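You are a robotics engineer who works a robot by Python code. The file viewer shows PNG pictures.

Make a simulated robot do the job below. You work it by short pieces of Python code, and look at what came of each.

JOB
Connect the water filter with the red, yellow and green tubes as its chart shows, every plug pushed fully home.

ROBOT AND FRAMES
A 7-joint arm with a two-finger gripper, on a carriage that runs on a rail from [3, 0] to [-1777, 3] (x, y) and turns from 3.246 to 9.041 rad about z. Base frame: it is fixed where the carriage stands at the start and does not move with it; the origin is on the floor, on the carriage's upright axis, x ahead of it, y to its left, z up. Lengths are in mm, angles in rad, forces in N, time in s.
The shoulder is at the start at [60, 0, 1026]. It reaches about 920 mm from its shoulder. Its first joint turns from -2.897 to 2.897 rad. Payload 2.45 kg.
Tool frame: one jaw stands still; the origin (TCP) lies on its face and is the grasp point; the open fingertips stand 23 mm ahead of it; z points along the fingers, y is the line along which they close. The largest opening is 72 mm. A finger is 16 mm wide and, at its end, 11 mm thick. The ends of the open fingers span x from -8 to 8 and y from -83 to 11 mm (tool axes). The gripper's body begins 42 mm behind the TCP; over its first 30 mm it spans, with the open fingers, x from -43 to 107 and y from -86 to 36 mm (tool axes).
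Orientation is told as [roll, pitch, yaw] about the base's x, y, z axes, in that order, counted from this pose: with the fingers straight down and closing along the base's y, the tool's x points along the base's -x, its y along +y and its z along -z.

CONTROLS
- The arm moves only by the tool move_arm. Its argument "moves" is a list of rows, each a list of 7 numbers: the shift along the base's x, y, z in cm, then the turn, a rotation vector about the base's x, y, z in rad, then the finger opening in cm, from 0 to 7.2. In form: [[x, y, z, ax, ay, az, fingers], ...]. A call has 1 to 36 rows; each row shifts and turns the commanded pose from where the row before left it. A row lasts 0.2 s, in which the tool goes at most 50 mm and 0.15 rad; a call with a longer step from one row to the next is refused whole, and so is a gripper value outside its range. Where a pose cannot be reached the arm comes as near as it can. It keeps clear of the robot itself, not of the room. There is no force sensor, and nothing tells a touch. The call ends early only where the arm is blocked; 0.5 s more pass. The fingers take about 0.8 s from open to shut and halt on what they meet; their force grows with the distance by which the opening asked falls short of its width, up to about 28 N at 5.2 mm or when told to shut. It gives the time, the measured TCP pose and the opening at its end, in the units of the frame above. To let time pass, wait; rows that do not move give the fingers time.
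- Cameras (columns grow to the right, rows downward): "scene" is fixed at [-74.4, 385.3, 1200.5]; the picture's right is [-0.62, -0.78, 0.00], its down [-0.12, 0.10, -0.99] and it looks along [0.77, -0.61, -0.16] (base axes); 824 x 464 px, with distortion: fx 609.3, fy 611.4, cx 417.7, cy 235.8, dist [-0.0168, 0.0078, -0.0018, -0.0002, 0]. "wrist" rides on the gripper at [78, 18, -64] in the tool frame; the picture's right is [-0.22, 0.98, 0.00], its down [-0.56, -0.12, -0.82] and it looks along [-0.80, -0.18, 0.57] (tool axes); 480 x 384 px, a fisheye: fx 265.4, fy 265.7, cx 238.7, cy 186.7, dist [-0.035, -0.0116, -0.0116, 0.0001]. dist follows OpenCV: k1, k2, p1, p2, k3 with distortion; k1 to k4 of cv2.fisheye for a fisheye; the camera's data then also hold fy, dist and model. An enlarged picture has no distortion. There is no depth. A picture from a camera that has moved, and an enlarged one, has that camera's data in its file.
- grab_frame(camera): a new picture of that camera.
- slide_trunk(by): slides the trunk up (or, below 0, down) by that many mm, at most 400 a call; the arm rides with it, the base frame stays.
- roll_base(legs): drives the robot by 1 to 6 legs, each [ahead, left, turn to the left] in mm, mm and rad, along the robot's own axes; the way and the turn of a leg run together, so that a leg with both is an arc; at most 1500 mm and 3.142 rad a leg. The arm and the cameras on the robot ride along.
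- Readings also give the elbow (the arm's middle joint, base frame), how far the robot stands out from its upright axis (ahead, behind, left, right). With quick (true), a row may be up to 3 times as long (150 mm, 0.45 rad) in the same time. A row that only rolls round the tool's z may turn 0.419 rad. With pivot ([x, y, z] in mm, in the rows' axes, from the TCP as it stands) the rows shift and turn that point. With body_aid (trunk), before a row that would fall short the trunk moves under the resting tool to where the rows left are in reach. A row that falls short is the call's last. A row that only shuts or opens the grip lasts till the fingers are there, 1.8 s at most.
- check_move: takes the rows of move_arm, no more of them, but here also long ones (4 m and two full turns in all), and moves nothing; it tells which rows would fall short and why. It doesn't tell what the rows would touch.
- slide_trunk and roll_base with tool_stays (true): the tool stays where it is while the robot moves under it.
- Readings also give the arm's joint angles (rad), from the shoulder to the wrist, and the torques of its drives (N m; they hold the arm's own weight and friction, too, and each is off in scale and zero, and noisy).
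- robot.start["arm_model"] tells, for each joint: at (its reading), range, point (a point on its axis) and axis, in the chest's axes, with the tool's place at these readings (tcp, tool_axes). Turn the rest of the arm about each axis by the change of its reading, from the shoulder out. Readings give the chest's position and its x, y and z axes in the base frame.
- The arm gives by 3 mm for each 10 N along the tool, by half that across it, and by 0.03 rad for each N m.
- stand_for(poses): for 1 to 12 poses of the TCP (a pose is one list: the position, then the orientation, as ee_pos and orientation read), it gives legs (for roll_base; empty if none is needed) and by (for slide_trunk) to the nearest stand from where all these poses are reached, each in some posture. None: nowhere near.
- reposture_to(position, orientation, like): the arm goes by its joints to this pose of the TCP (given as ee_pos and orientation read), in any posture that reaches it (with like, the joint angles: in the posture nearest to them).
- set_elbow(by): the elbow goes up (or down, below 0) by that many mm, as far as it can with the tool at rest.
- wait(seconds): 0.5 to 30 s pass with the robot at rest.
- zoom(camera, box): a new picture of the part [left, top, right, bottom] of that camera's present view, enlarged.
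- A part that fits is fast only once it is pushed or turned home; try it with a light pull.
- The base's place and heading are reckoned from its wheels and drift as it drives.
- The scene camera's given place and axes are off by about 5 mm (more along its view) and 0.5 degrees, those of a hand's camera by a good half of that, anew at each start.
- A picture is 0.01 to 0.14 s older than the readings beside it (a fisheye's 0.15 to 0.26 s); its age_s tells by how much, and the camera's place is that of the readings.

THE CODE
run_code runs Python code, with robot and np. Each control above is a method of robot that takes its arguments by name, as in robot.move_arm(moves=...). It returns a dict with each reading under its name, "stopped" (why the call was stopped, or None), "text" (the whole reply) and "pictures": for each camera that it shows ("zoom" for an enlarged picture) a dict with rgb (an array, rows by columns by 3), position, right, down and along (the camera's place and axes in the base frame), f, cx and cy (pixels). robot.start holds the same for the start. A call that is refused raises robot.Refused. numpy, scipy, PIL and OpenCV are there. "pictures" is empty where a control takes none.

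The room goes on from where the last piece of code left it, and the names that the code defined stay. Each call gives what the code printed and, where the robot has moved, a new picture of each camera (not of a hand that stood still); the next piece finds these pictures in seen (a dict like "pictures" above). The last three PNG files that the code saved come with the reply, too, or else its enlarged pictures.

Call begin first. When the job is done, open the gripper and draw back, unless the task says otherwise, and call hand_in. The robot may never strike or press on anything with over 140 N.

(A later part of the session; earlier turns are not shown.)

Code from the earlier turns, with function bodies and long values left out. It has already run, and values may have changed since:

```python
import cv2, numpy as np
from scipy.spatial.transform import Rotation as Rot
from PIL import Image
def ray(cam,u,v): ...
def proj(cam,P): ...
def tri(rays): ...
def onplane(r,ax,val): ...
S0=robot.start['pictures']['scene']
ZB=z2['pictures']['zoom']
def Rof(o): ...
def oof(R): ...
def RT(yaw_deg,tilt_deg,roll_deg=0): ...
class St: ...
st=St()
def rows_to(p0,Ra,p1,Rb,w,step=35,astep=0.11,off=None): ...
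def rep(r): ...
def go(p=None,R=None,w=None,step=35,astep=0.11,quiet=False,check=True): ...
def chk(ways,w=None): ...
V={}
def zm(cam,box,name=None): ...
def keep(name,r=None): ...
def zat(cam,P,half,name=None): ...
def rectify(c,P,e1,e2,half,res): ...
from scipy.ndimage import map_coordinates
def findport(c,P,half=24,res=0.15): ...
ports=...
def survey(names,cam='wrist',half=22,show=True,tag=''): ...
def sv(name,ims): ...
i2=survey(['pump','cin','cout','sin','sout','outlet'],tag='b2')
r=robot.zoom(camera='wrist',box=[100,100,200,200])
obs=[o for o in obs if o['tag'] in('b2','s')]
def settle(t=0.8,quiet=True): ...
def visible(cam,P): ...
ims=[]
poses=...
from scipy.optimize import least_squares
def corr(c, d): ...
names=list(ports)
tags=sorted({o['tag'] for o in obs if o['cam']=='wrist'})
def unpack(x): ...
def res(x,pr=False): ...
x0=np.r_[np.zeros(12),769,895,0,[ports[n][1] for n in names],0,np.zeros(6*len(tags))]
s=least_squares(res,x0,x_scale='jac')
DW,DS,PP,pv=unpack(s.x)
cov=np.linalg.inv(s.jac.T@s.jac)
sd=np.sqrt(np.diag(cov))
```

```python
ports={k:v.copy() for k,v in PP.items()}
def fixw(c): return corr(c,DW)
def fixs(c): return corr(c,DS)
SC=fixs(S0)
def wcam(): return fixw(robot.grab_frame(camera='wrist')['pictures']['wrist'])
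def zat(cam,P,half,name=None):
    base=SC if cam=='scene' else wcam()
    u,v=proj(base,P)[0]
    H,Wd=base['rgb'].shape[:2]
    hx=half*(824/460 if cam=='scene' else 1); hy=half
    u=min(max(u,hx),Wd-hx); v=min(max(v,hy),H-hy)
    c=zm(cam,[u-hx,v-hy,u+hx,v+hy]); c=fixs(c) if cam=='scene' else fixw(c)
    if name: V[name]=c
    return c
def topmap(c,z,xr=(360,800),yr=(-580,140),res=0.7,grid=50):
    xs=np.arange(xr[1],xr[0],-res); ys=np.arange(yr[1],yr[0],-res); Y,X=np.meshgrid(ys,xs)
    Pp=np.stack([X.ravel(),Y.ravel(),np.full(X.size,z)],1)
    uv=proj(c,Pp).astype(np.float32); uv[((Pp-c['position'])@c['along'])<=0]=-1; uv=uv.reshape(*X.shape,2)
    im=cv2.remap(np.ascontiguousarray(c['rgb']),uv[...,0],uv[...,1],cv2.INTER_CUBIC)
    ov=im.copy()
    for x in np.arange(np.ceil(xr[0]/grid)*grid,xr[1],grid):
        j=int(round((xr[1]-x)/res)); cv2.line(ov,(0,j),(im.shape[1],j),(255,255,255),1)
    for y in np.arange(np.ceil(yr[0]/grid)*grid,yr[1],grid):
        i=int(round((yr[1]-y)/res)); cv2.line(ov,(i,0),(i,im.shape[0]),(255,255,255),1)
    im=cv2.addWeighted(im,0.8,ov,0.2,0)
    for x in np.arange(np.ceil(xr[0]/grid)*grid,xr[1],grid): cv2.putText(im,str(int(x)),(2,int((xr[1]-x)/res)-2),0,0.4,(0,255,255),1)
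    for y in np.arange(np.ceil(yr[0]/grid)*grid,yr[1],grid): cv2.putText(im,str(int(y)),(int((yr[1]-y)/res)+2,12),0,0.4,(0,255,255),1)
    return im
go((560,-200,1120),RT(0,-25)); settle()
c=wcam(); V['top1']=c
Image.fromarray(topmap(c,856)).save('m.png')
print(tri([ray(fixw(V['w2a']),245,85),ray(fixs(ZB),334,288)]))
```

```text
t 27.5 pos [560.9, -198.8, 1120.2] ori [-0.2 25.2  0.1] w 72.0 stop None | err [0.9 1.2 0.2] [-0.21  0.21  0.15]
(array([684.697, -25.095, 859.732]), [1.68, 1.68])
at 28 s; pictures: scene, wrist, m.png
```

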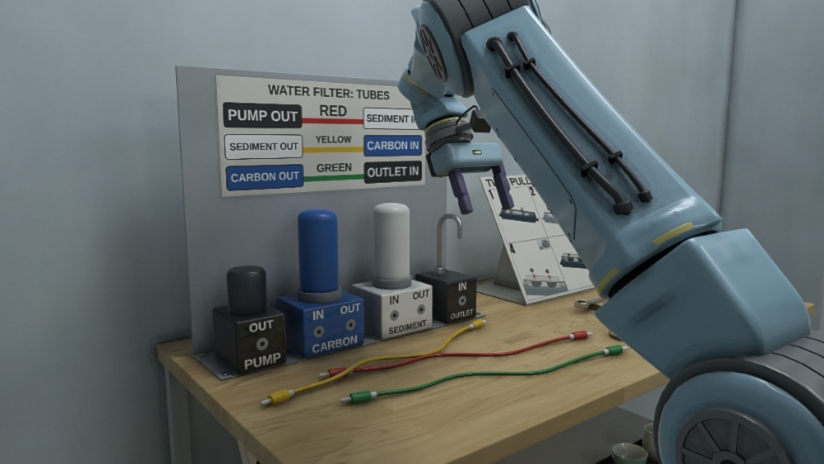

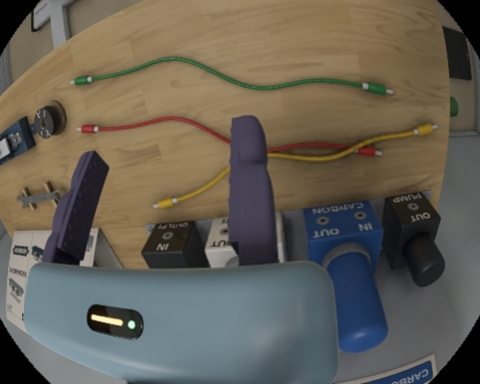

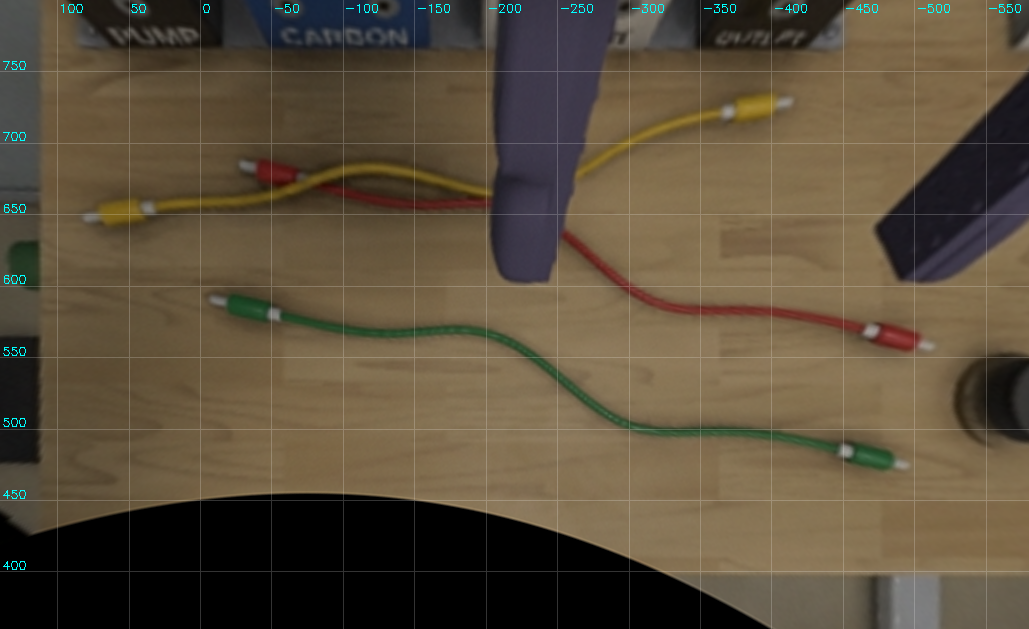

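```python
TILT=22
def tcp_for(Pc,R,zc=18.,gap=0.,rad=8.5): return np.array(Pc)-R@np.array([0,-rad-gap,zc])
Rg=RT(99,TILT); Pc=np.array([651,55,858.])
pg=tcp_for(Pc,Rg,gap=2)
chk([((600,-50,1030),RT(45,0)),(pg+[0,0,60],Rg),(pg,Rg)])
go((600,-50,1030),RT(45,0),w=40)
go(pg+[0,0,60],Rg); r=settle(1,False); print(r['text'])
zat('wrist',Pc,55,'yl1'); zat('scene',Pc,22,'yls')
```

```text
every row is in reach
t 30.4 pos [601.7, -48.5, 1030.5] ori [-0.1  0.3 44.9] w 40.2 stop None | err [1.7 1.5 0.5] [-0.28  0.2  -0.08]
t 32.9 pos [640.3, 48.1, 936.0] ori [ -0.4 -22.   99.1] w 40.2 stop None | err [-1.4  1.4  1.3] [ 0.06 -0.37 -0.03]
t 33.9 pos [640.4, 47.8, 935.9] ori [ -0.2 -22.   98.9] w 40.2 stop None | err [-1.3  1.1  1.2] [ 0.03 -0.21 -0.14]
time_s: 33.9
ee_pos: [640.4, 47.8, 935.9]
orientation: [-0.004, -0.384, 1.727]
width: 40.2
joint angles: [0.072, 0.799, 0.063, 1.466, 0.089, 1.152, -2.311]
joint torques: [0.6, -25.12, 2.82, -7.34, 0.53, 0.06, 0.05]
elbow: [379.8, -20.6, 1280.5]
trunk travel left (down, up): [-509.0, 81.0]
robot x, y, heading: [-1.3, 1.7, 0.001]
stands out: [725.0, 1988.0, 218.0, 218.0]
chest position: [0.0, -0.9, 1026.4]
chest axes: [[1.0, 0.0, 0.0], [0.0, 1.0, 0.0], [0.0, 0.0, 1.0]]
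at 34 s; pictures: scene, wrist, 158_zoom.png, 159_zoom.png
```

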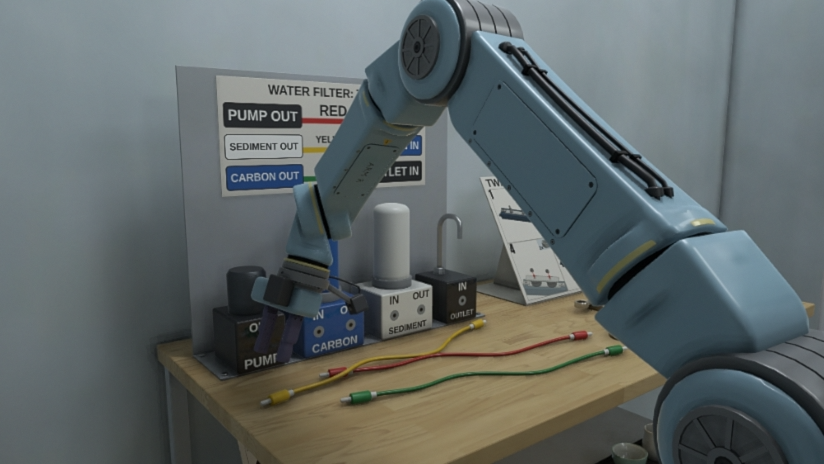

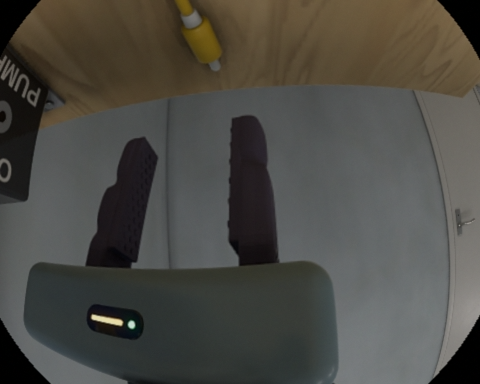

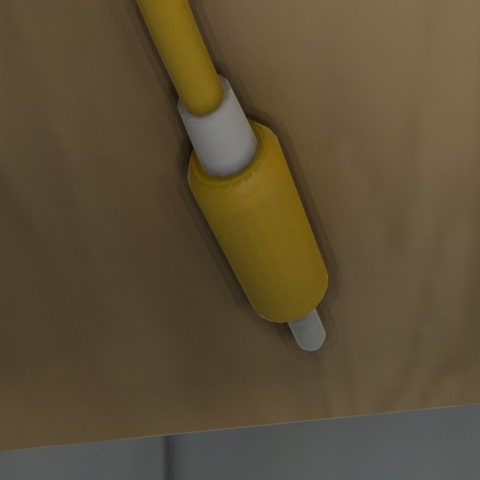

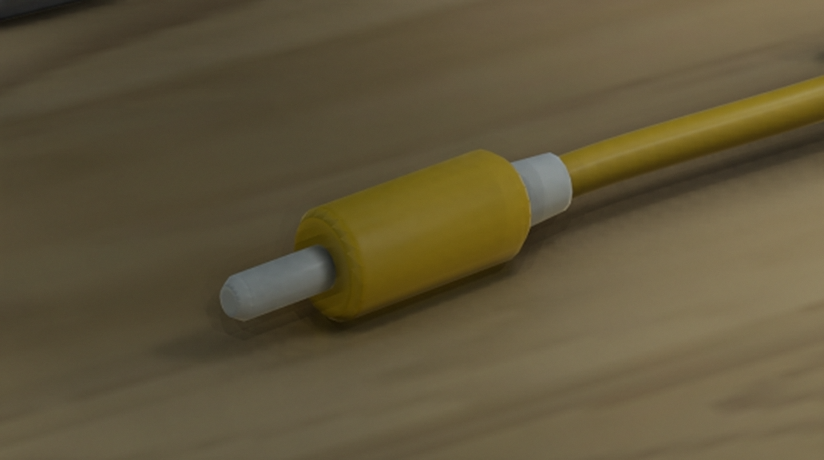

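```python
from scipy.spatial import ConvexHull
SH=dict(Rb=8.5,Lb=30.,ch=1.3,rs=3.3,Ls=14.,tc=1.5,rc=5.2,rc2=4.6,Lc=8.)
def rings(sh):
    h=sh['Lb']/2
    return {'body':[(-h,sh['Rb']-sh['ch']),(-h+sh['ch'],sh['Rb']),(h-sh['ch'],sh['Rb']),(h,sh['Rb']-sh['ch'])],
            'spig':[(h,sh['rs']),(h+sh['Ls']-sh['tc']*1.3,sh['rs']),(h+sh['Ls']-sh['tc']*0.4,sh['rs']-sh['tc']*0.45),(h+sh['Ls'],sh['rs']-sh['tc']*1.2)],
            'coll':[(-h,sh['rc']),(-h-sh['Lc'],sh['rc2'])]}
PH=np.linspace(0,2*np.pi,48,endpoint=False)
def axes(q):
    yaw,pit=q[3],q[4]; a=np.array([np.cos(yaw)*np.cos(pit),np.sin(yaw)*np.cos(pit),np.sin(pit)]); b=np.array([-np.sin(yaw),np.cos(yaw),0]); return a,b,np.cross(a,b)
def pts(q,sh,part):
    a,b,n=axes(q); return np.concatenate([q[:3]+s*a+r*(np.cos(PH)[:,None]*b+np.sin(PH)[:,None]*n) for s,r in rings(sh)[part]])
def hull(c,q,sh,part):
    uv=proj(c,pts(q,sh,part)); v=ConvexHull(uv).vertices; return uv,v
def darkmask(rgb):
    f=cv2.GaussianBlur(rgb.astype(np.float32),(0,0),1.5); r,g,b=f[...,0],f[...,1],f[...,2]
    return ((b>g*1.02)&(r>g*1.02)&(r<b*1.45)&(r<110))
def edges(c,q,sh,srch,parts=('body','spig','coll'),mask=None):
    lab=cv2.GaussianBlur(cv2.cvtColor(c['rgb'].astype(np.float32)/255,cv2.COLOR_RGB2Lab),(0,0),1.0); lab[...,0]*=0.6
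    H={p:hull(c,q,sh,p) for p in ('body','spig','coll')}; out=[]
    sc=c['f']/((q[:3]-c['position'])@c['along']); dm=cv2.dilate(darkmask(c['rgb']).astype(np.uint8),np.ones((5,5))) if c.get('fing',True) else None
    h,w=lab.shape[:2]
    for p in parts:
        uv,v=H[p]; cen=uv[v].mean(0); acc=0
        for i in range(len(v)):
            A,B=uv[v[i]],uv[v[(i+1)%len(v)]]; L=np.linalg.norm(B-A); n=np.array([B[1]-A[1],A[0]-B[0]])/max(L,1e-9)
            if n@(A-cen)<0: n=-n
            stp=0.7*sc; t=(stp-acc)
            while t<L:
                X=A+(B-A)*t/L; tt=t/L; t+=stp
                if any(o!=p and cv2.pointPolygonTest(H[o][0][H[o][1]].astype(np.float32),(float(X[0]),float(X[1])),True)>-0.6*sc for o in H): continue
                if not(5<X[0]<w-5 and 5<X[1]<h-5): continue
                if mask is not None and mask[int(X[1]),int(X[0])]: continue
                ds=np.arange(-srch*sc-2,srch*sc+2.01,0.5); S=X+ds[:,None]*n
                if dm is not None and dm[int(np.clip(X[1]-n[1]*0.8*sc,0,h-1)),int(np.clip(X[0]-n[0]*0.8*sc,0,w-1))]: continue
                pr=np.stack([map_coordinates(lab[...,k],[S[:,1],S[:,0]],order=1,mode='nearest') for k in range(3)],1)
                g=np.linalg.norm(pr[6:]-pr[:-6],axis=1); k=g.argmax()
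                if g[k]<2.5 or k in(0,len(g)-1): continue
                out.append((p,v[i],v[(i+1)%len(v)],tt,n,S[k+3],sc))
            acc=(acc+L)%stp
    return out
def fitplug(cs,q,sh=None,free=(),parts=('body','spig','coll'),srchs=(2.5,1.5,0.8,0.5),prior=None,pr=True):
    sh=dict(sh or SH); q=np.array(q,float)
    for srch in srchs:
        E=[edges(c,q,sh,srch,parts,c.get('mask')) for c in cs]
        def rs(x):
            s2=dict(sh); s2.update(dict(zip(free,x[5:]))); o=[]
            for c,e in zip(cs,E):
                U={p:proj(c,pts(x[:5],s2,p)) for p in parts}
                o+=[n@((1-t)*U[p][i]+t*U[p][j]-T)/sc for p,i,j,t,n,T,sc in e]
            if prior is not None: o+=list(prior(x[:5]))
            return np.array(o)
        s=least_squares(rs,np.r_[q,[sh[k] for k in free]],loss='cauchy',f_scale=max(0.12,srch/5),x_scale=np.r_[1,1,1,.05,.05,np.ones(len(free))])
        q=s.x[:5]; sh.update(dict(zip(free,s.x[5:])))
    if pr: print('plug',q[:3].round(2),'yaw %.1f pitch %.1f'%tuple(np.degrees(q[3:5])),'n',[len(e) for e in E],'med|r| %.2f'%np.median(np.abs(s.fun)),{k:round(sh[k],2) for k in free})
    return q,sh
def draw(c,q,sh=None,extra=()):
    sh=sh or SH; im=np.ascontiguousarray(c['rgb']).copy()
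    im=np.clip((im/255.)**0.75*255,0,255).astype(np.uint8)
    for p in ('body','spig','coll'):
        uv,v=hull(c,q,sh,p); cv2.polylines(im,[(uv[v]*16).astype(np.int32)],True,(0,255,255),1,cv2.LINE_AA,4)
    for P in extra:
        u=proj(c,P)[0]; cv2.drawMarker(im,(int(round(u[0])),int(round(u[1]))),(255,0,255),0,14,1)
    return im
def hs(name,ims):
    h=max(i.shape[0] for i in ims); Image.fromarray(np.hstack([np.pad(i,((0,h-i.shape[0]),(0,0),(0,0))) for i in ims])).save(name)
a,b=V['yl1'],V['yls']
T,e=tri([ray(a,313,343),ray(b,233,299)]);C,e2=tri([ray(a,204,100),ray(b,556,181)]);print(T,e,C,e2,np.linalg.norm(T-C))
d=(T-C)/np.linalg.norm(T-C); q=np.r_[C+d*23,np.arctan2(d[1],d[0]),0]
q,sh=fitplug([a,b],q,free=('Rb','Lb','rs','Ls','rc','Lc'))
hs('m.png',[draw(a,q,sh),draw(b,q,sh)])
```

```text
[646.326  81.494 857.606] [0.46, 0.46] [654.652  32.285 857.386] [0.56, 0.56] 49.90919005319953
plug [650.13  54.21 858.39] yaw 99.4 pitch -0.0 n [112, 138] med|r| 0.04 {'Rb': np.float64(7.39), 'Lb': np.float64(30.65), 'rs': np.float64(2.97), 'Ls': np.float64(14.1), 'rc': np.float64(-0.88), 'Lc': np.float64(5.0)}
at 34 s; pictures: m.png
```

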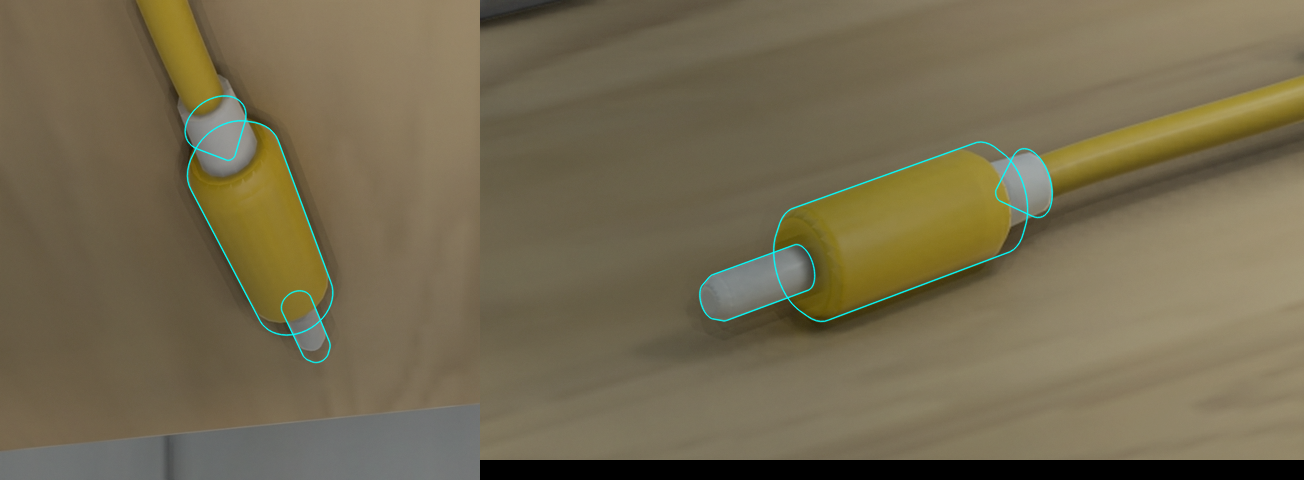

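```python
def shifted(c,d):
    o=dict(c); o['position']=c['position']+d[0]*c['right']+d[1]*c['down']; return o
def fitplug(cs,q,sh=None,free=(),parts=('body','spig','coll'),srchs=(2.5,1.5,0.8,0.5),prior=None,pr=True,slack=1.0):
    sh=dict(sh or SH); q=np.array(q,float); m=len(cs)-1; off=np.zeros(2*m); nf=len(free)
    def cams(off): return [cs[0]]+[shifted(c,off[2*i:2*i+2]) for i,c in enumerate(cs[1:])]
    for srch in srchs:
        E=[edges(c,q,sh,srch,parts,c.get('mask')) for c in cams(off)]
        def rs(x):
            s2=dict(sh); s2.update(dict(zip(free,x[5:5+nf]))); o=[]
            for c,e in zip(cams(x[5+nf:]),E):
                U={p:proj(c,pts(x[:5],s2,p)) for p in parts}
                o+=[n@((1-t)*U[p][i]+t*U[p][j]-T)/sc for p,i,j,t,n,T,sc in e]
            o+=list(x[5+nf:]*0.1/slack)
            if prior is not None: o+=list(prior(x[:5]))
            return np.array(o)
        s=least_squares(rs,np.r_[q,[sh[k] for k in free],off],loss='cauchy',f_scale=max(0.12,srch/3),x_scale=np.r_[1,1,1,.05,.05,np.ones(nf+2*m)])
        q=s.x[:5]; sh.update(dict(zip(free,map(float,s.x[5:5+nf])))); off=s.x[5+nf:]
    if pr: print('plug',q[:3].round(2),'yaw %.1f pitch %.1f'%tuple(np.degrees(q[3:5])),'n',[len(e) for e in E],'med|r| %.2f'%np.median(np.abs(s.fun)),{k:round(sh[k],2) for k in free},'off',off.round(2))
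    return q,sh,cams(off)
SH=dict(Rb=7.4,Lb=28.,ch=1.3,rs=3.,Ls=15,tc=1.5,rc=4.5,rc2=4.2,Lc=8.)
q=np.r_[C+d*22,np.arctan2(d[1],d[0]),0]
q,sh,cs=fitplug([a,b],q,srchs=(2,1.2))
q,sh,cs=fitplug([a,b],q,free=('Rb','Lb','rs','Ls','rc','rc2','Lc','ch','tc'),srchs=(1.5,1,0.6,0.5))
hs('m.png',[draw(c,q,sh) for c in cs])
```

```text
plug [650.61  53.73 857.1 ] yaw 99.4 pitch 0.0 n [143, 153] med|r| 0.10 {} off [1.35 0.6 ]
plug [650.67  54.12 856.62] yaw 99.5 pitch 0.1 n [94, 119] med|r| 0.05 {'Rb': 6.1, 'Lb': 20.62, 'rs': 3.0, 'Ls': 17.64, 'rc': 4.87, 'rc2': 3.97, 'Lc': 12.13, 'ch': -3.46, 'tc': 1.41} off [1.17 0.97]
at 34 s; pictures: m.png
```

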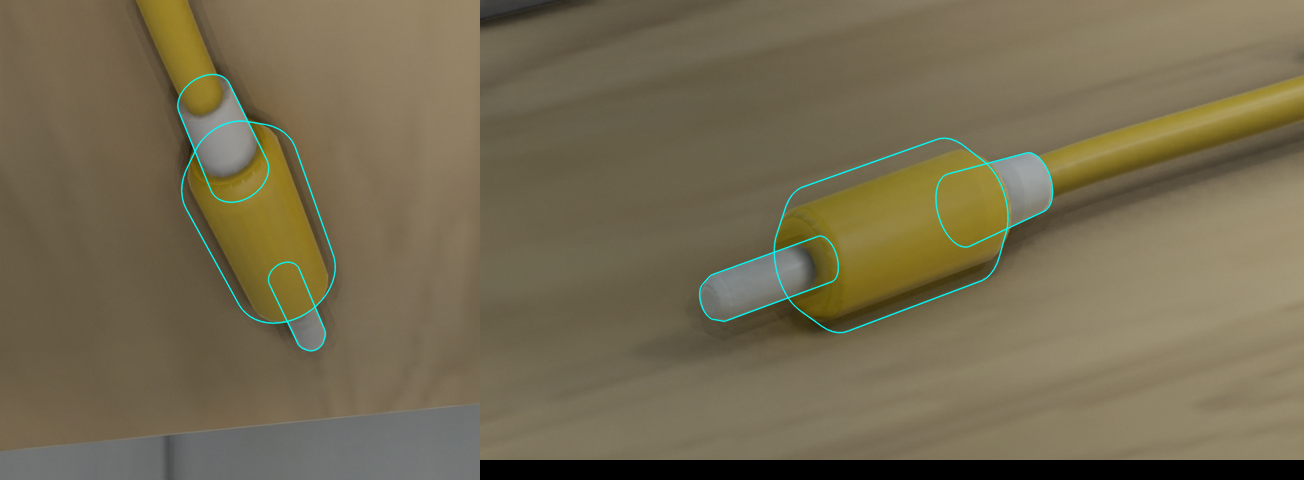

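```python
SH=dict(Rb=7.2,Lb=28.,ch=1.3,rs=3.,Ls=14,tc=1.4,rc=4.6,rc2=4.0,Lc=8.3)
q,sh,cs=fitplug([a,b],q,srchs=(2,1.2))
q,sh,cs=fitplug([a,b],q,free=('Rb','Lb','rs','Ls','rc','rc2','Lc'),srchs=(1.2,0.8,0.6,0.5))
hs('m.png',[draw(c,q,sh) for c in cs])
```

```text
plug [650.29  51.96 859.03] yaw 99.3 pitch -0.2 n [140, 152] med|r| 0.13 {} off [ 3.23 -1.61]
plug [650.35  52.31 858.69] yaw 99.4 pitch 0.0 n [141, 109] med|r| 0.02 {'Rb': 7.37, 'Lb': 27.31, 'rs': 2.98, 'Ls': 13.76, 'rc': 4.54, 'rc2': 3.84, 'Lc': 9.02} off [ 1.97 -0.95]
at 34 s; pictures: m.png
```

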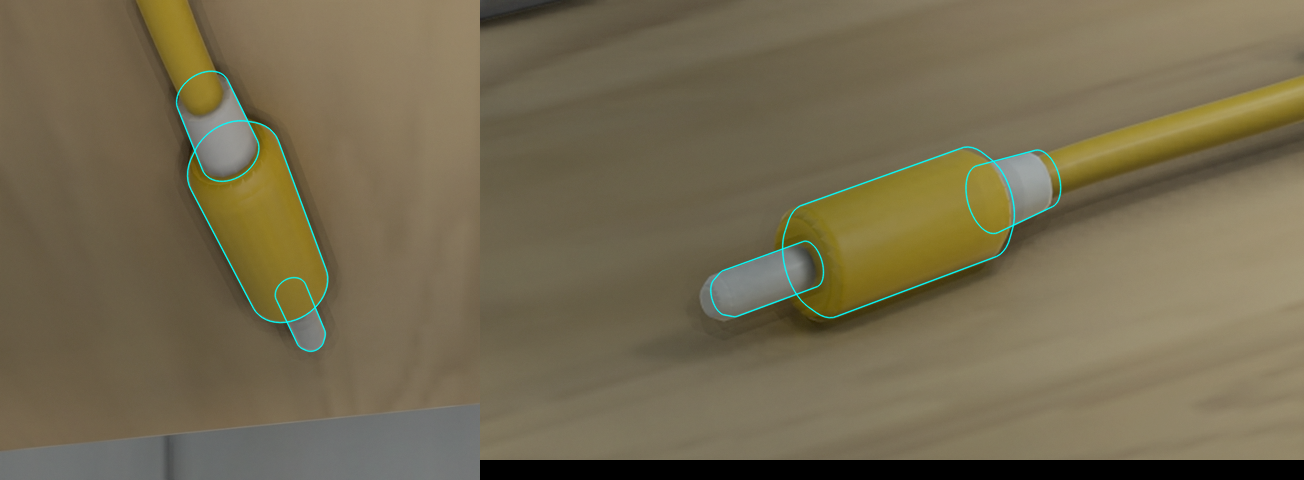

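```python
def depthprior(c,P0,w=1.0,pitw=20):
    d=(P0-c['position']); d/=np.linalg.norm(d)
    return lambda q:[w*((q[:3]-P0)@d), pitw*q[4]]
SH=dict(Rb=7.4,Lb=27.5,ch=1.3,rs=3.,Ls=14,tc=1.4,rc=4.6,rc2=3.9,Lc=9)
q0=np.r_[650.5,54,857.5,np.radians(99.4),0]
qs,sh,_=fitplug([b],q0,prior=depthprior(b,q0[:3]),srchs=(2.5,2,1.5))
qs,sh,_=fitplug([b],qs,prior=lambda q:depthprior(b,q0[:3])(q)+[20*(q[3]-q0[3])],free=('Rb','Lb','rs','Ls','rc','rc2','Lc'),srchs=(1.2,0.8,0.6))
qw,_,_=fitplug([a],q,sh=sh,srchs=(1.5,1,0.6,0.5))
qw,sh2,_=fitplug([a],qw,sh=sh,free=('Lb','rs','Ls','rc','rc2','Lc'),srchs=(1,0.6,0.5))
hs('m.png',[draw(a,qw,sh2),draw(b,qs,sh)])
```

```text
plug [651.23  55.19 857.78] yaw 99.7 pitch 0.2 n [154] med|r| 0.07 {} off []
plug [651.15  55.09 857.81] yaw 99.4 pitch 0.0 n [151] med|r| 0.04 {'Rb': 7.36, 'Lb': 27.85, 'rs': 2.97, 'Ls': 14.0, 'rc': 4.57, 'rc2': 3.97, 'Lc': 8.44} off []
plug [650.35  52.52 858.52] yaw 99.1 pitch -1.1 n [139] med|r| 0.01 {} off []
plug [650.29  52.03 859.02] yaw 99.0 pitch -1.1 n [138] med|r| 0.01 {'Lb': 27.46, 'rs': 2.96, 'Ls': 14.19, 'rc': 4.51, 'rc2': 3.87, 'Lc': 8.73} off []
at 34 s; pictures: m.png
```

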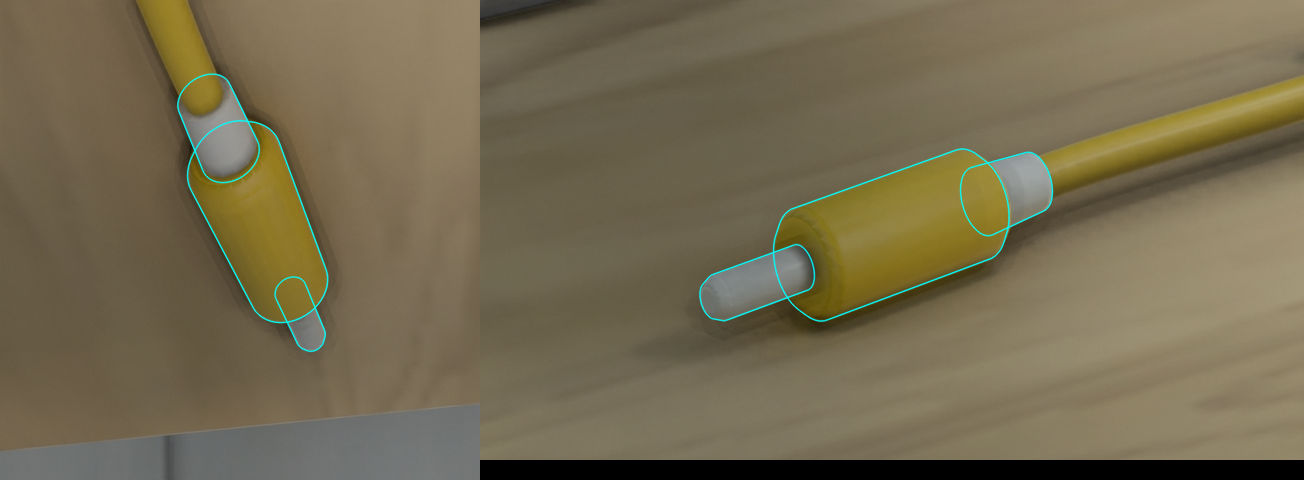

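```python
SH=dict(Rb=7.45,Lb=28.,ch=1.3,rs=3.,Ls=14,tc=1.4,rc=4.6,rc2=3.95,Lc=8.6)
qw,_,_=fitplug([a],qw,srchs=(1,0.6,0.5))
def tcp_for(Pc,R,zc=18.5,gap=0.,rad=7.5): return np.array(Pc)-R@np.array([0,-rad-gap,zc])
def meas(): return np.array(st.last['ee_pos'],float),Rof(st.last['orientation'])
def fine(p,R=None,n=2,tol=0.6):
    R=st.R if R is None else R
    go(p,R,quiet=True,step=20); settle(0.6)
    for i in range(n):
        e=np.array(p)-meas()[0]
        if np.abs(e).max()<tol: break
        go(st.p+e*0.8,quiet=True); settle(0.6)
    print('fine: at',meas()[0],'miss',(meas()[0]-p).round(1),'cmd-target',(st.p-p).round(1))
Pc=np.array([650.7,54.4,857.5]); Rg=RT(99.3,TILT); pg=tcp_for(Pc,Rg,gap=2)
go(pg+[0,0,20],Rg,w=32); fine(pg+[0,0,3])
a=zat('wrist',Pc,55); b=zat('scene',Pc+[0,0,5],28)
qw,_,_=fitplug([a],np.r_[Pc,np.radians(99.3),0],srchs=(2,1.5,1,0.6,0.5))
p,R=meas(); print('in tool',R.T@(qw[:3]-p))
hs('m.png',[draw(a,qw),draw(b,qw)])
```

```text
plug [650.56  53.66 857.27] yaw 99.3 pitch -0.4 n [142] med|r| 0.01 {} off []
t 34.6 pos [643.1, 46.4, 894.5] ori [ -0.2 -22.   99.5] w 32.1 stop None | err [ 0.7  0.4 -0.2] [ 0.03 -0.16  0.1 ]
fine: at [641.9  45.9 877.5] miss [-0.5 -0.1 -0.2] cmd-target [-0.6 -0.2 -1.4]
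plug [651.17  52.19 860.92] yaw 101.2 pitch 0.2 n [47] med|r| 0.08 {} off []
in tool [  1.86  -10.08   17.183]
at 38 s; pictures: scene, wrist, m.png
```

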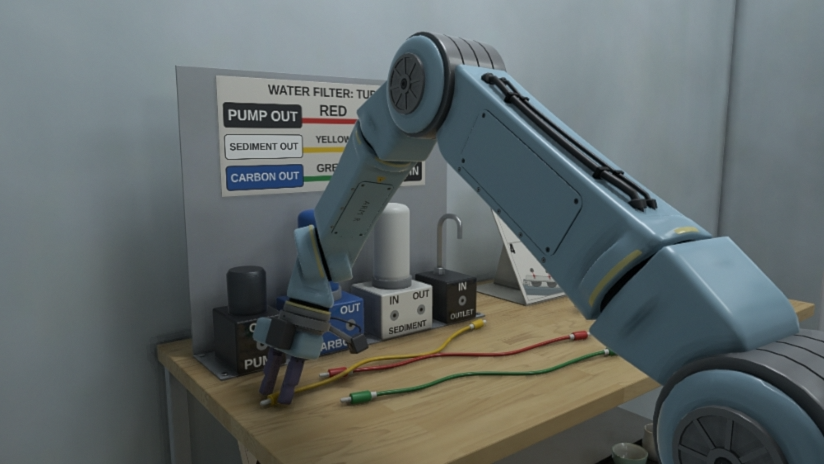

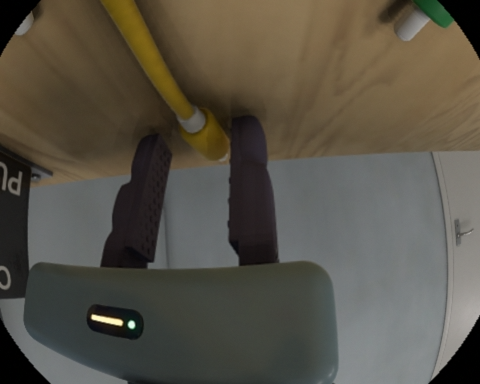

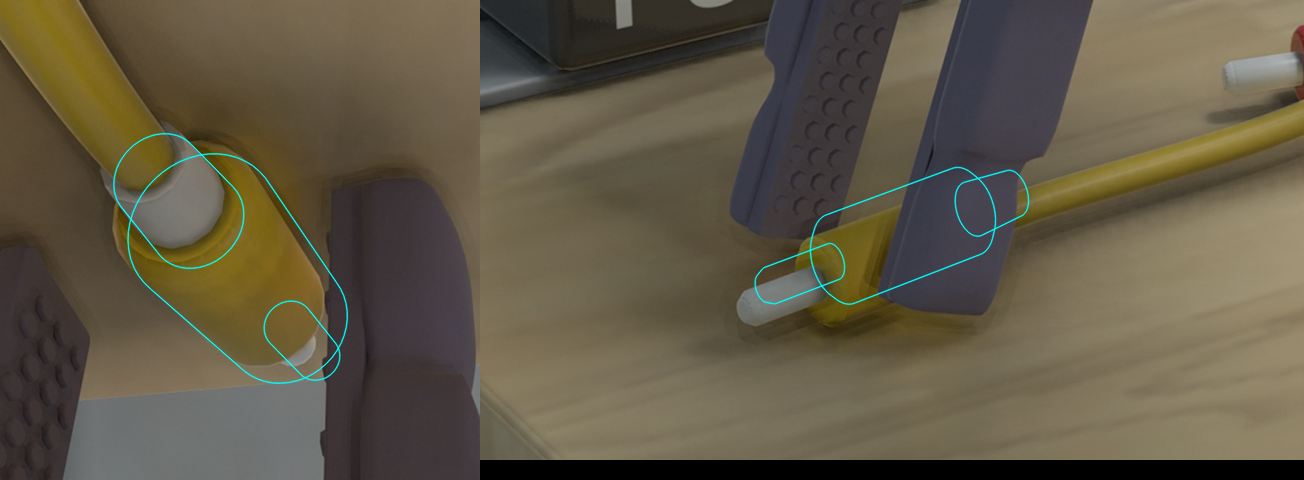

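```python
def samples(c,q,sh,parts=('body','spig','coll')):
    H={p:hull(c,q,sh,p) for p in ('body','spig','coll')}; sc=c['f']/((q[:3]-c['position'])@c['along']); Xs=[];Ns=[]
    for p in parts:
        uv,v=H[p]; cen=uv[v].mean(0); acc=0
        for i in range(len(v)):
            A,B=uv[v[i]],uv[v[(i+1)%len(v)]]; L=np.linalg.norm(B-A); n=np.array([B[1]-A[1],A[0]-B[0]])/max(L,1e-9)
            if n@(A-cen)<0: n=-n
            stp=0.7*sc; t=stp-acc
            while t<L:
                X=A+(B-A)*t/L; t+=stp
                if any(o!=p and cv2.pointPolygonTest(H[o][0][H[o][1]].astype(np.float32),(float(X[0]),float(X[1])),True)>-0.3*sc for o in H): continue
                Xs.append(X);Ns.append(n)
            acc=(acc+L)%stp
    return np.array(Xs),np.array(Ns),sc
def coarse(c,q,rng=4,dyaw=(0,),sh=None):
    sh=sh or SH; best=None; sc=c['f']/((q[:3]-c['position'])@c['along'])
    lab=cv2.cvtColor(c['rgb'].astype(np.float32)/255,cv2.COLOR_RGB2Lab); lab[...,0]*=0.6
    sg=max(1.2,0.25*sc); lab=cv2.GaussianBlur(lab,(0,0),sg)
    gx=cv2.Sobel(lab,-1,1,0)/8*sg*2.5; gy=cv2.Sobel(lab,-1,0,1)/8*sg*2.5; h,w=lab.shape[:2]
    for dy in dyaw:
        q2=q.copy(); q2[3]+=np.radians(dy); X,N,sc=samples(c,q2,sh)
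        g=np.arange(-rng,rng+.01,0.25); D=np.stack(np.meshgrid(g,g),-1).reshape(-1,2)
        Y=np.rint(X[None]+D[:,None]*sc).astype(int); i=np.clip(Y[...,0],0,w-1); j=np.clip(Y[...,1],0,h-1)
        s=np.minimum(np.linalg.norm(gx[j,i]*N[None,:,0:1]+gy[j,i]*N[None,:,1:2],axis=2),10).mean(1); k=s.argmax()
        if best is None or s[k]>best[0]: 
            q2[:3]+=D[k,0]*c['right']+D[k,1]*c['down']; best=(s[k],q2)
    return best[1]
def intool(q):
    p,R=meas(); ax=R.T@axes(q)[0]; print('in tool',(R.T@(q[:3]-p)).round(2),'axis: side %.1f tilt %.1f'%(np.degrees(np.arcsin(ax[1])),np.degrees(np.arctan2(ax[2],-ax[0]))))
q0=np.r_[Pc,np.radians(99.3),0]
q1=coarse(a,q0); print(q1[:3]-Pc)
qw,_,_=fitplug([a],q1,srchs=(0.8,0.6,0.5)); intool(qw)
q2=coarse(b,q0); print(q2[:3]-Pc)
p,R=meas()
ex=[p+R@np.array(v) for v in [(8,0,23),(-8,0,23),(8,11,23),(-8,11,23),(8,-32,23),(-8,-32,23)]]
hs('m.png',[draw(a,qw,extra=ex),draw(b,q2,extra=ex)])
```

```text
[2.803 0.05  0.514]
plug [653.33  53.96 858.21] yaw 99.4 pitch -0.5 n [89] med|r| 0.03 {} off []
in tool [  1.59 -12.49  20.23] axis: side 0.0 tilt 22.4
[0.496 0.564 0.246]
at 38 s; pictures: m.png
```

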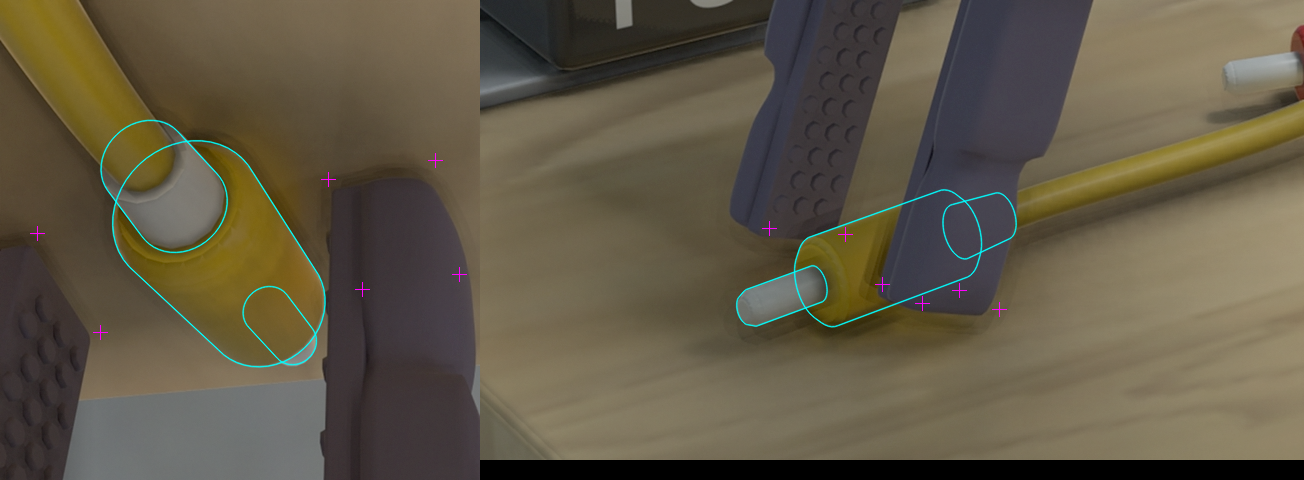

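```python
def plug_in_hand(loc=(0,-7.5,18.5),rng=3.5,half=50,tilt=None,pr=True):
    p,R=meas(); tl=np.radians(TILT if tilt is None else tilt); ax=R@np.array([-np.cos(tl),0,np.sin(tl)]); P=p+R@np.array(loc)
    q0=np.r_[P,np.arctan2(ax[1],ax[0]),np.arcsin(ax[2])]
    a=zat('wrist',P,half); q1=coarse(a,q0,rng); q,_,_=fitplug([a],q1,srchs=(1.0,0.7,0.5,0.4),pr=pr); 
    if pr: intool(q)
    return q,a
p,R=meas(); loc=R.T@(qw[:3]-p)
go(st.p+R@(loc-np.array([0,-9.,18.5]))); settle(0.8,False)
qw,a=plug_in_hand((0,-9.5,18.5))
go(w=0); settle(0.8,False)
qh,a2=plug_in_hand()
b=zat('scene',Pc+[0,0,5],28)
hs('m.png',[draw(a,qw),draw(a2,qh),b['rgb'][:,150:650]])
```

```text
t 38.5 pos [644.6, 47.0, 875.0] ori [ -0.1 -22.1  99.4] w 32.1 stop None | err [-0.9  1.4  0.9] [ 0.08 -0.1   0.07]
t 39.3 pos [644.9, 47.0, 875.0] ori [ -0.2 -21.9  99.5] w 32.1 stop None | err [-0.6  1.4  0.9] [-0.02 -0.22  0.14]
plug [652.27  52.54 857.25] yaw 99.0 pitch -1.2 n [67] med|r| 0.03 {} off []
in tool [ 2.69 -8.12 18.08] axis: side -0.4 tilt 23.2
t 40.1 pos [644.9, 47.0, 875.0] ori [ -0.2 -21.9  99.5] w 13.7 stop None | err [-0.6  1.4  0.9] [-0.02 -0.22  0.14]
t 40.9 pos [644.9, 47.0, 875.0] ori [ -0.2 -21.9  99.6] w 13.7 stop None | err [-0.6  1.4  0.9] [-0.02 -0.22  0.19]
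plug [650.45  52.39 857.72] yaw 99.5 pitch -1.0 n [63] med|r| 0.03 {} off []
in tool [ 2.39 -6.3  17.7 ] axis: side -0.0 tilt 22.9
at 41 s; pictures: scene, wrist, m.png
```

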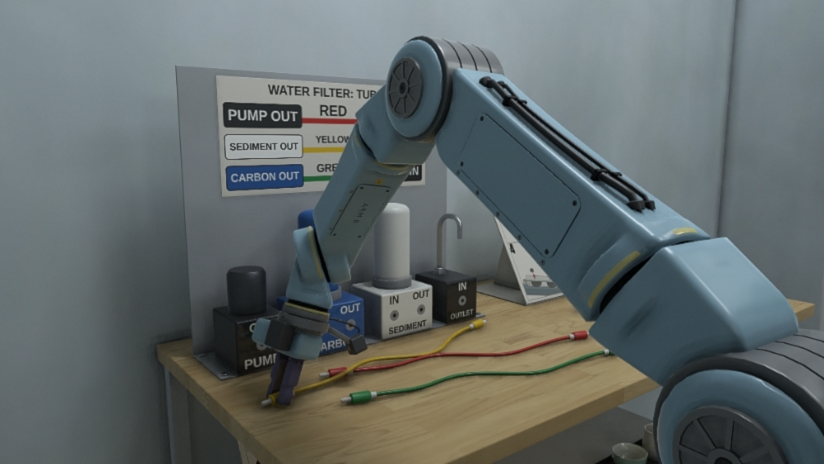

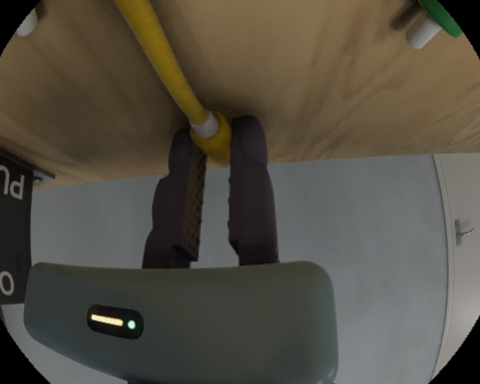

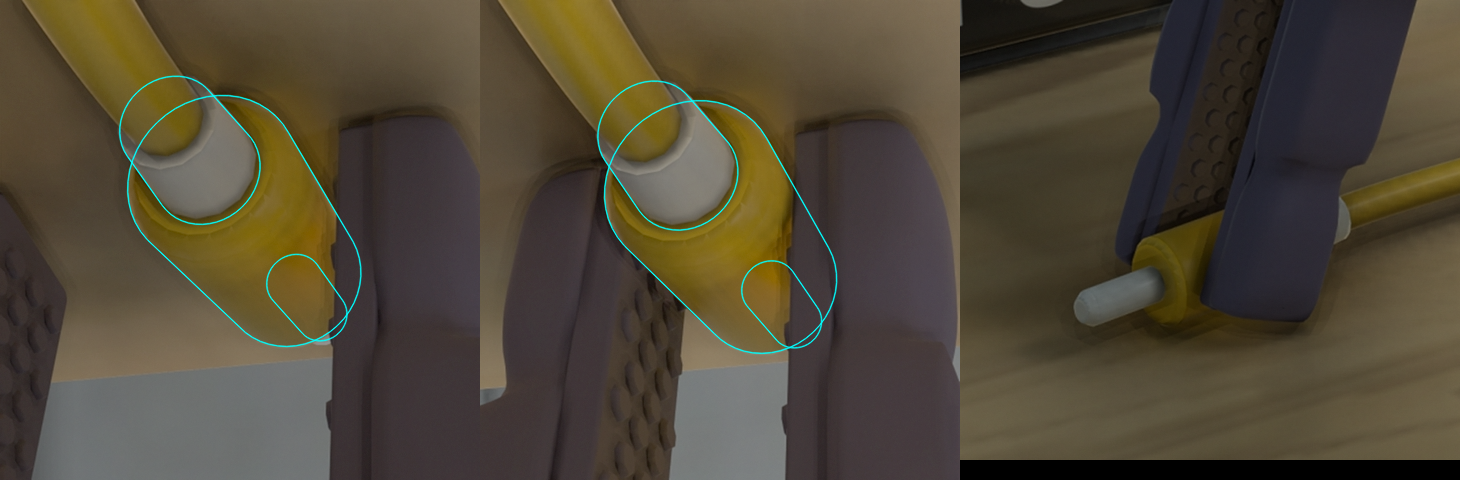

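```python
go(st.p+[0,0,45],step=15); settle(1,False)
qh,a2=plug_in_hand((2,-6.5,17.7))
b=zat('scene',qh[:3],28); q2=coarse(b,qh); q2,_,_=fitplug([b],q2,prior=depthprior(b,qh[:3],pitw=0.1),srchs=(1,0.7,0.5))
hs('m.png',[draw(a2,qh),draw(b,q2)])
```

```text
t 42.0 pos [647.6, 45.2, 918.9] ori [ -0.1 -21.8  99.6] w 13.7 stop None | err [ 2.1 -0.4 -0.2] [-0.16 -0.08  0.26]
t 43.0 pos [647.5, 45.3, 918.8] ori [ -0.2 -22.1  99.5] w 13.7 stop None | err [ 2.  -0.3 -0.3] [ 0.09 -0.2   0.14]
plug [652.97  51.83 902.94] yaw 99.4 pitch -0.5 n [64] med|r| 0.03 {} off []
in tool [ 0.82 -6.41 16.81] axis: side -0.0 tilt 22.6
plug [653.31  52.94 902.5 ] yaw 99.9 pitch 0.2 n [92] med|r| 0.07 {} off []
at 43 s; pictures: scene, wrist, m.png
```

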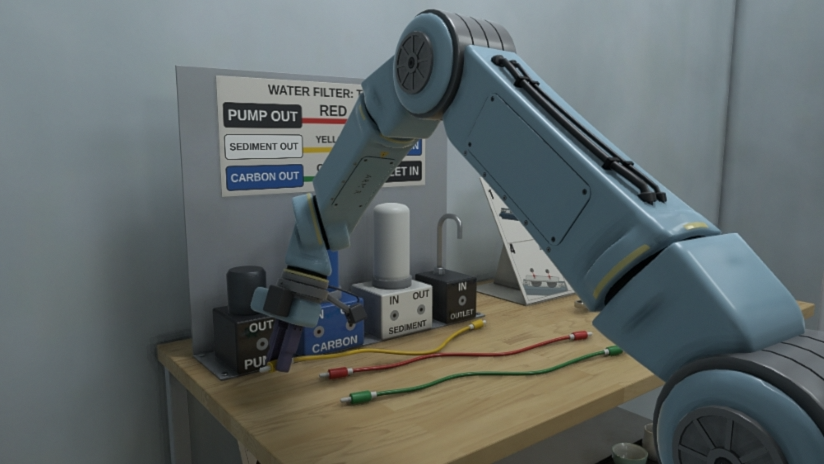

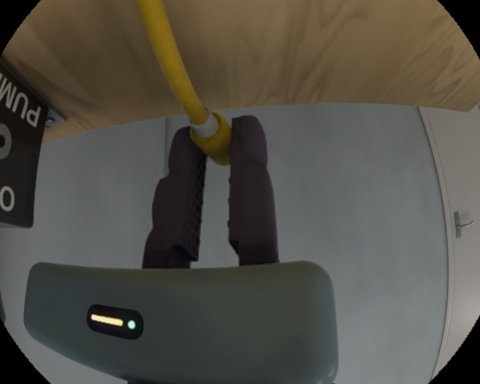

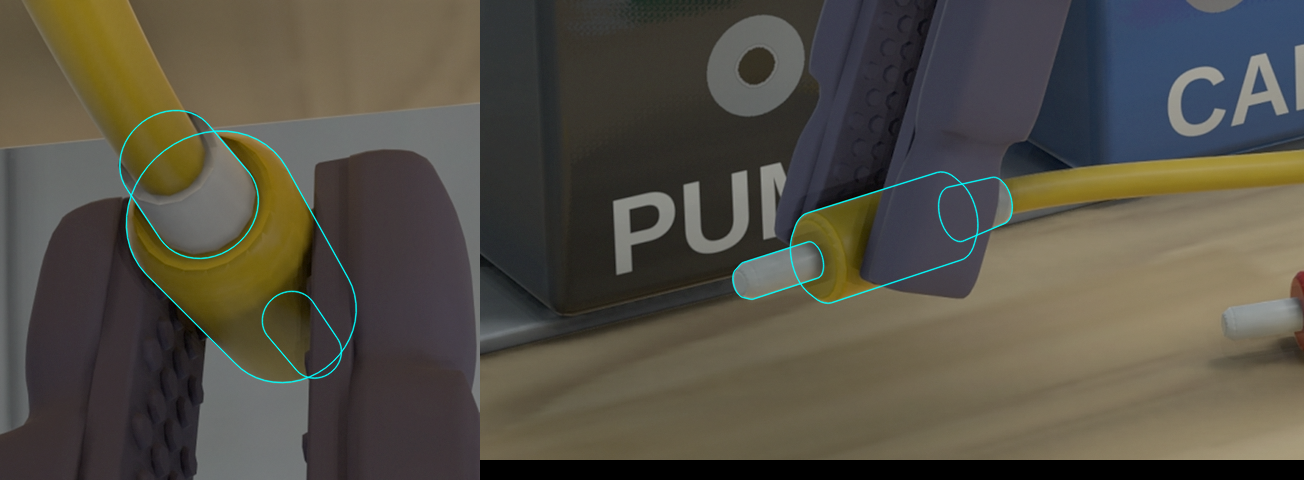

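```python
chk([((620,45,965),RT(105,TILT)),((460,45,965),RT(115,TILT)),((452,40,876),RT(105,TILT))])
go((620,45,965),RT(105,TILT),step=15)
go((460,45,965),RT(115,TILT),step=15); r=settle(1,False); print(r['text'])
```

```text
every row is in reach
t 44.1 pos [621.0, 46.5, 966.0] ori [ -0.2 -22.2 105. ] w 13.7 stop None | err [1.  1.5 1. ] [ 0.26 -0.09 -0.04]
t 46.8 pos [460.3, 46.2, 967.0] ori [ -0.2 -22.2 114.9] w 13.7 stop None | err [0.3 1.2 2. ] [ 0.3  -0.1  -0.15]
t 48.0 pos [460.4, 46.2, 966.9] ori [  0.  -22.3 114.8] w 13.7 stop None | err [0.4 1.2 1.9] [ 0.26  0.12 -0.18]
time_s: 48.0
ee_pos: [460.4, 46.2, 966.9]
orientation: [0.0, -0.389, 2.004]
width: 13.7
joint angles: [0.161, 0.454, 0.154, 2.07, 0.129, 0.974, -2.573]
joint torques: [0.48, -17.85, 2.88, -5.71, 0.45, 0.16, 0.09]
elbow: [269.4, -27.2, 1373.0]
trunk travel left (down, up): [-509.0, 81.0]
robot x, y, heading: [-1.3, 1.7, 0.001]
stands out: [555.0, 1988.0, 218.0, 218.0]
chest position: [0.0, -0.9, 1026.3]
chest axes: [[1.0, 0.0, 0.0], [0.0, 1.0, 0.0], [0.0, 0.0, 1.0]]
at 48 s; pictures: scene, wrist
```

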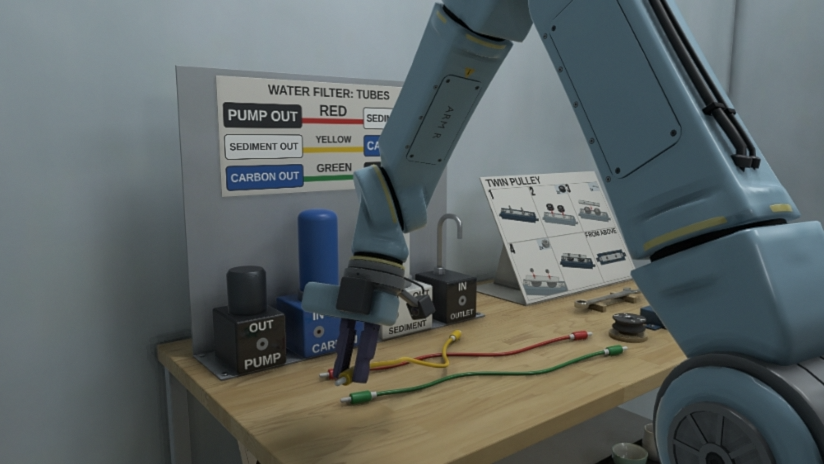

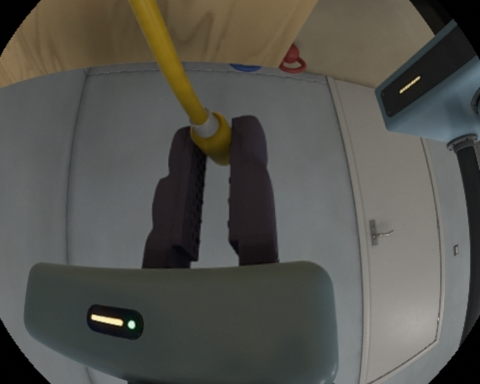

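```python
def overview(p=(560,-200,1120),name='m.png'):
    go(p,RT(0,-25),quiet=True); settle(); c=wcam(); V['top']=c
    go(np.array(p)+[0,130,0],quiet=True); settle(); c2=wcam(); V['top2']=c2
    m1=topmap(c,856); m2=topmap(c2,856)
    k=int((140+185)/0.7); m=m2.copy(); m[:,:int((140+20)/0.7)]=m2[:,:int((140+20)/0.7)]; m[:,int(160/0.7):k]=m1[:,int(160/0.7):k]; m[:,int((140+330)/0.7):]=m1[:,int((140+330)/0.7):]
    Image.fromarray(m).save(name)
go((452,42,900),RT(108,TILT),step=15)
go((452,42,875),step=8); settle(0.6,False)
go(w=24); go(st.p+st.R@np.array([0,2.5,0])); settle(0.5)
go(st.p+[0,0,80],step=15)
go((500,-50,1060),RT(50,0))
overview((540,-200,1120))
```

```text
t 49.4 pos [452.1, 43.2, 901.6] ori [ -0.2 -22.1 108.1] w 13.7 stop None | err [0.1 1.2 1.6] [ 0.18 -0.17 -0.03]
t 50.6 pos [452.0, 43.4, 876.5] ori [ -0.2 -22.1 108.1] w 13.7 stop None | err [0.  1.4 1.5] [ 0.16 -0.12  0.05]
t 51.3 pos [452.1, 43.5, 876.7] ori [ -0.2 -22.1 108.1] w 13.7 stop None | err [0.1 1.5 1.7] [ 0.16 -0.12  0.05]
t 52.1 pos [452.1, 43.4, 876.8] ori [ -0.2 -22.1 108.1] w 23.6 stop None | err [0.1 1.4 1.8] [ 0.16 -0.12  0.05]
t 52.6 pos [450.7, 43.1, 877.9] ori [ -0.2 -22.1 108.1] w 23.6 stop None | err [1.1 1.9 2.9] [ 0.16 -0.12  0.05]
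t 54.8 pos [451.2, 42.7, 955.3] ori [ -0.1 -22.3 108.2] w 23.6 stop None | err [1.6 1.5 0.3] [ 0.31 -0.01  0.13]
t 57.3 pos [500.6, -50.4, 1060.5] ori [ 0.   0.1 50.1] w 23.6 stop None | err [ 0.6 -0.4  0.5] [-0.04  0.04  0.13]
at 62 s; pictures: scene, wrist, m.png
```

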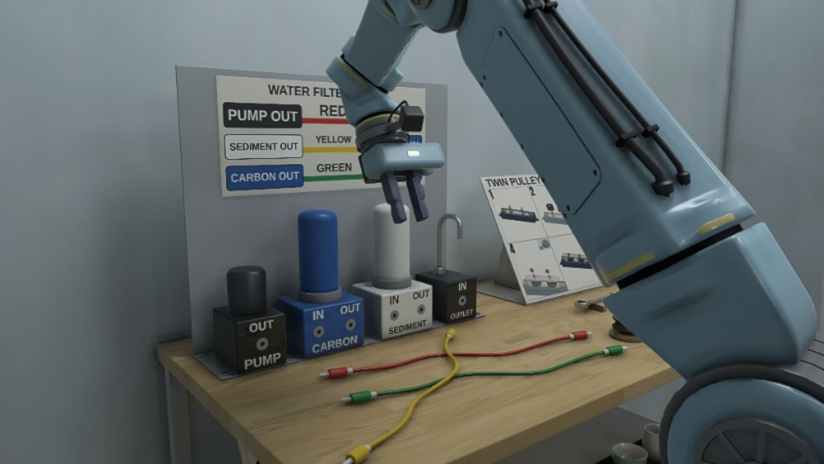

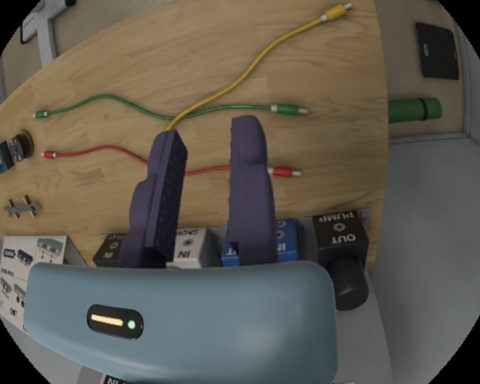

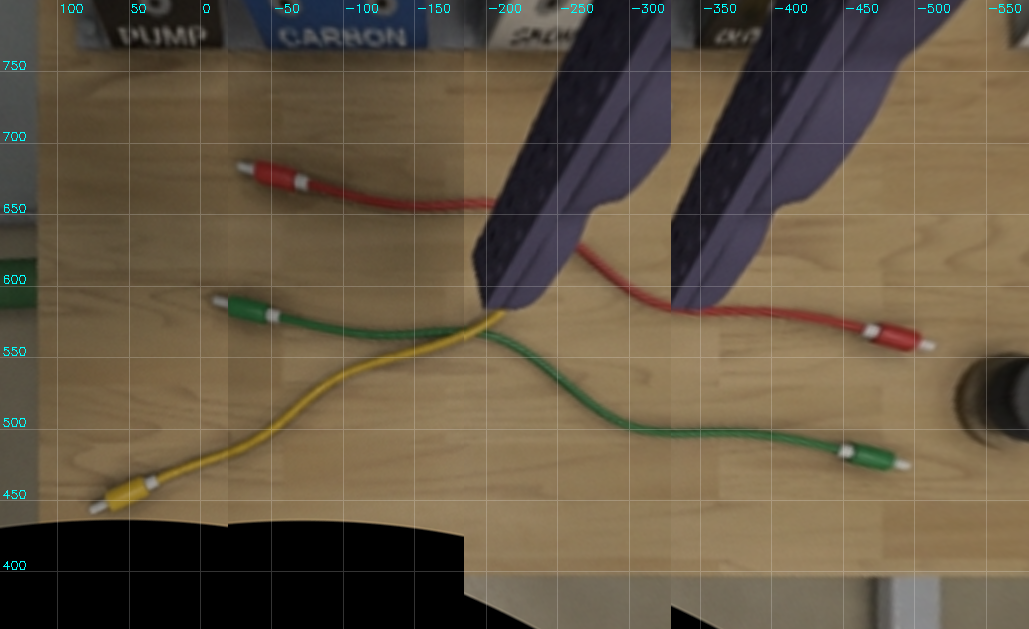

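```python
ZP=857.5
def flatprior(q): return [3*(q[2]-ZP),20*q[4]]
def locate(cam,P,yaw,rng=8,half=None,dy=range(-16,17,4),prior=flatprior):
    P=np.array([P[0],P[1],ZP]); c=zat(cam,P,half or (22 if cam=='scene' else 60)); q=np.r_[P,np.radians(yaw),0]
    q=coarse(c,q,rng,dy)
    d=q[:3]-c['position']; q[:3]=c['position']+d*(ZP-c['position'][2])/d[2]
    q,_,_=fitplug([c],q,srchs=(1.5,1,0.7,0.5),prior=prior)
    return q,c
go((620,-230,1040),RT(-20,-5),w=72); settle()
P=onplane(ray(SC,451,334),2,ZP); print(P)
c=wcam(); Image.fromarray(topmap(c,857.5,xr=(550,800),yr=(-450,-150),res=0.5)).save('m.png')
```

```text
t 64.0 pos [621.8, -230.2, 1039.9] ori [ -0.1   5.3 -19.9] w 71.7 stop None | err [ 1.8 -0.2 -0.1] [0.   0.35 0.13]
[ 712.4   -308.632  857.5  ]
at 65 s; pictures: scene, wrist, m.png
```

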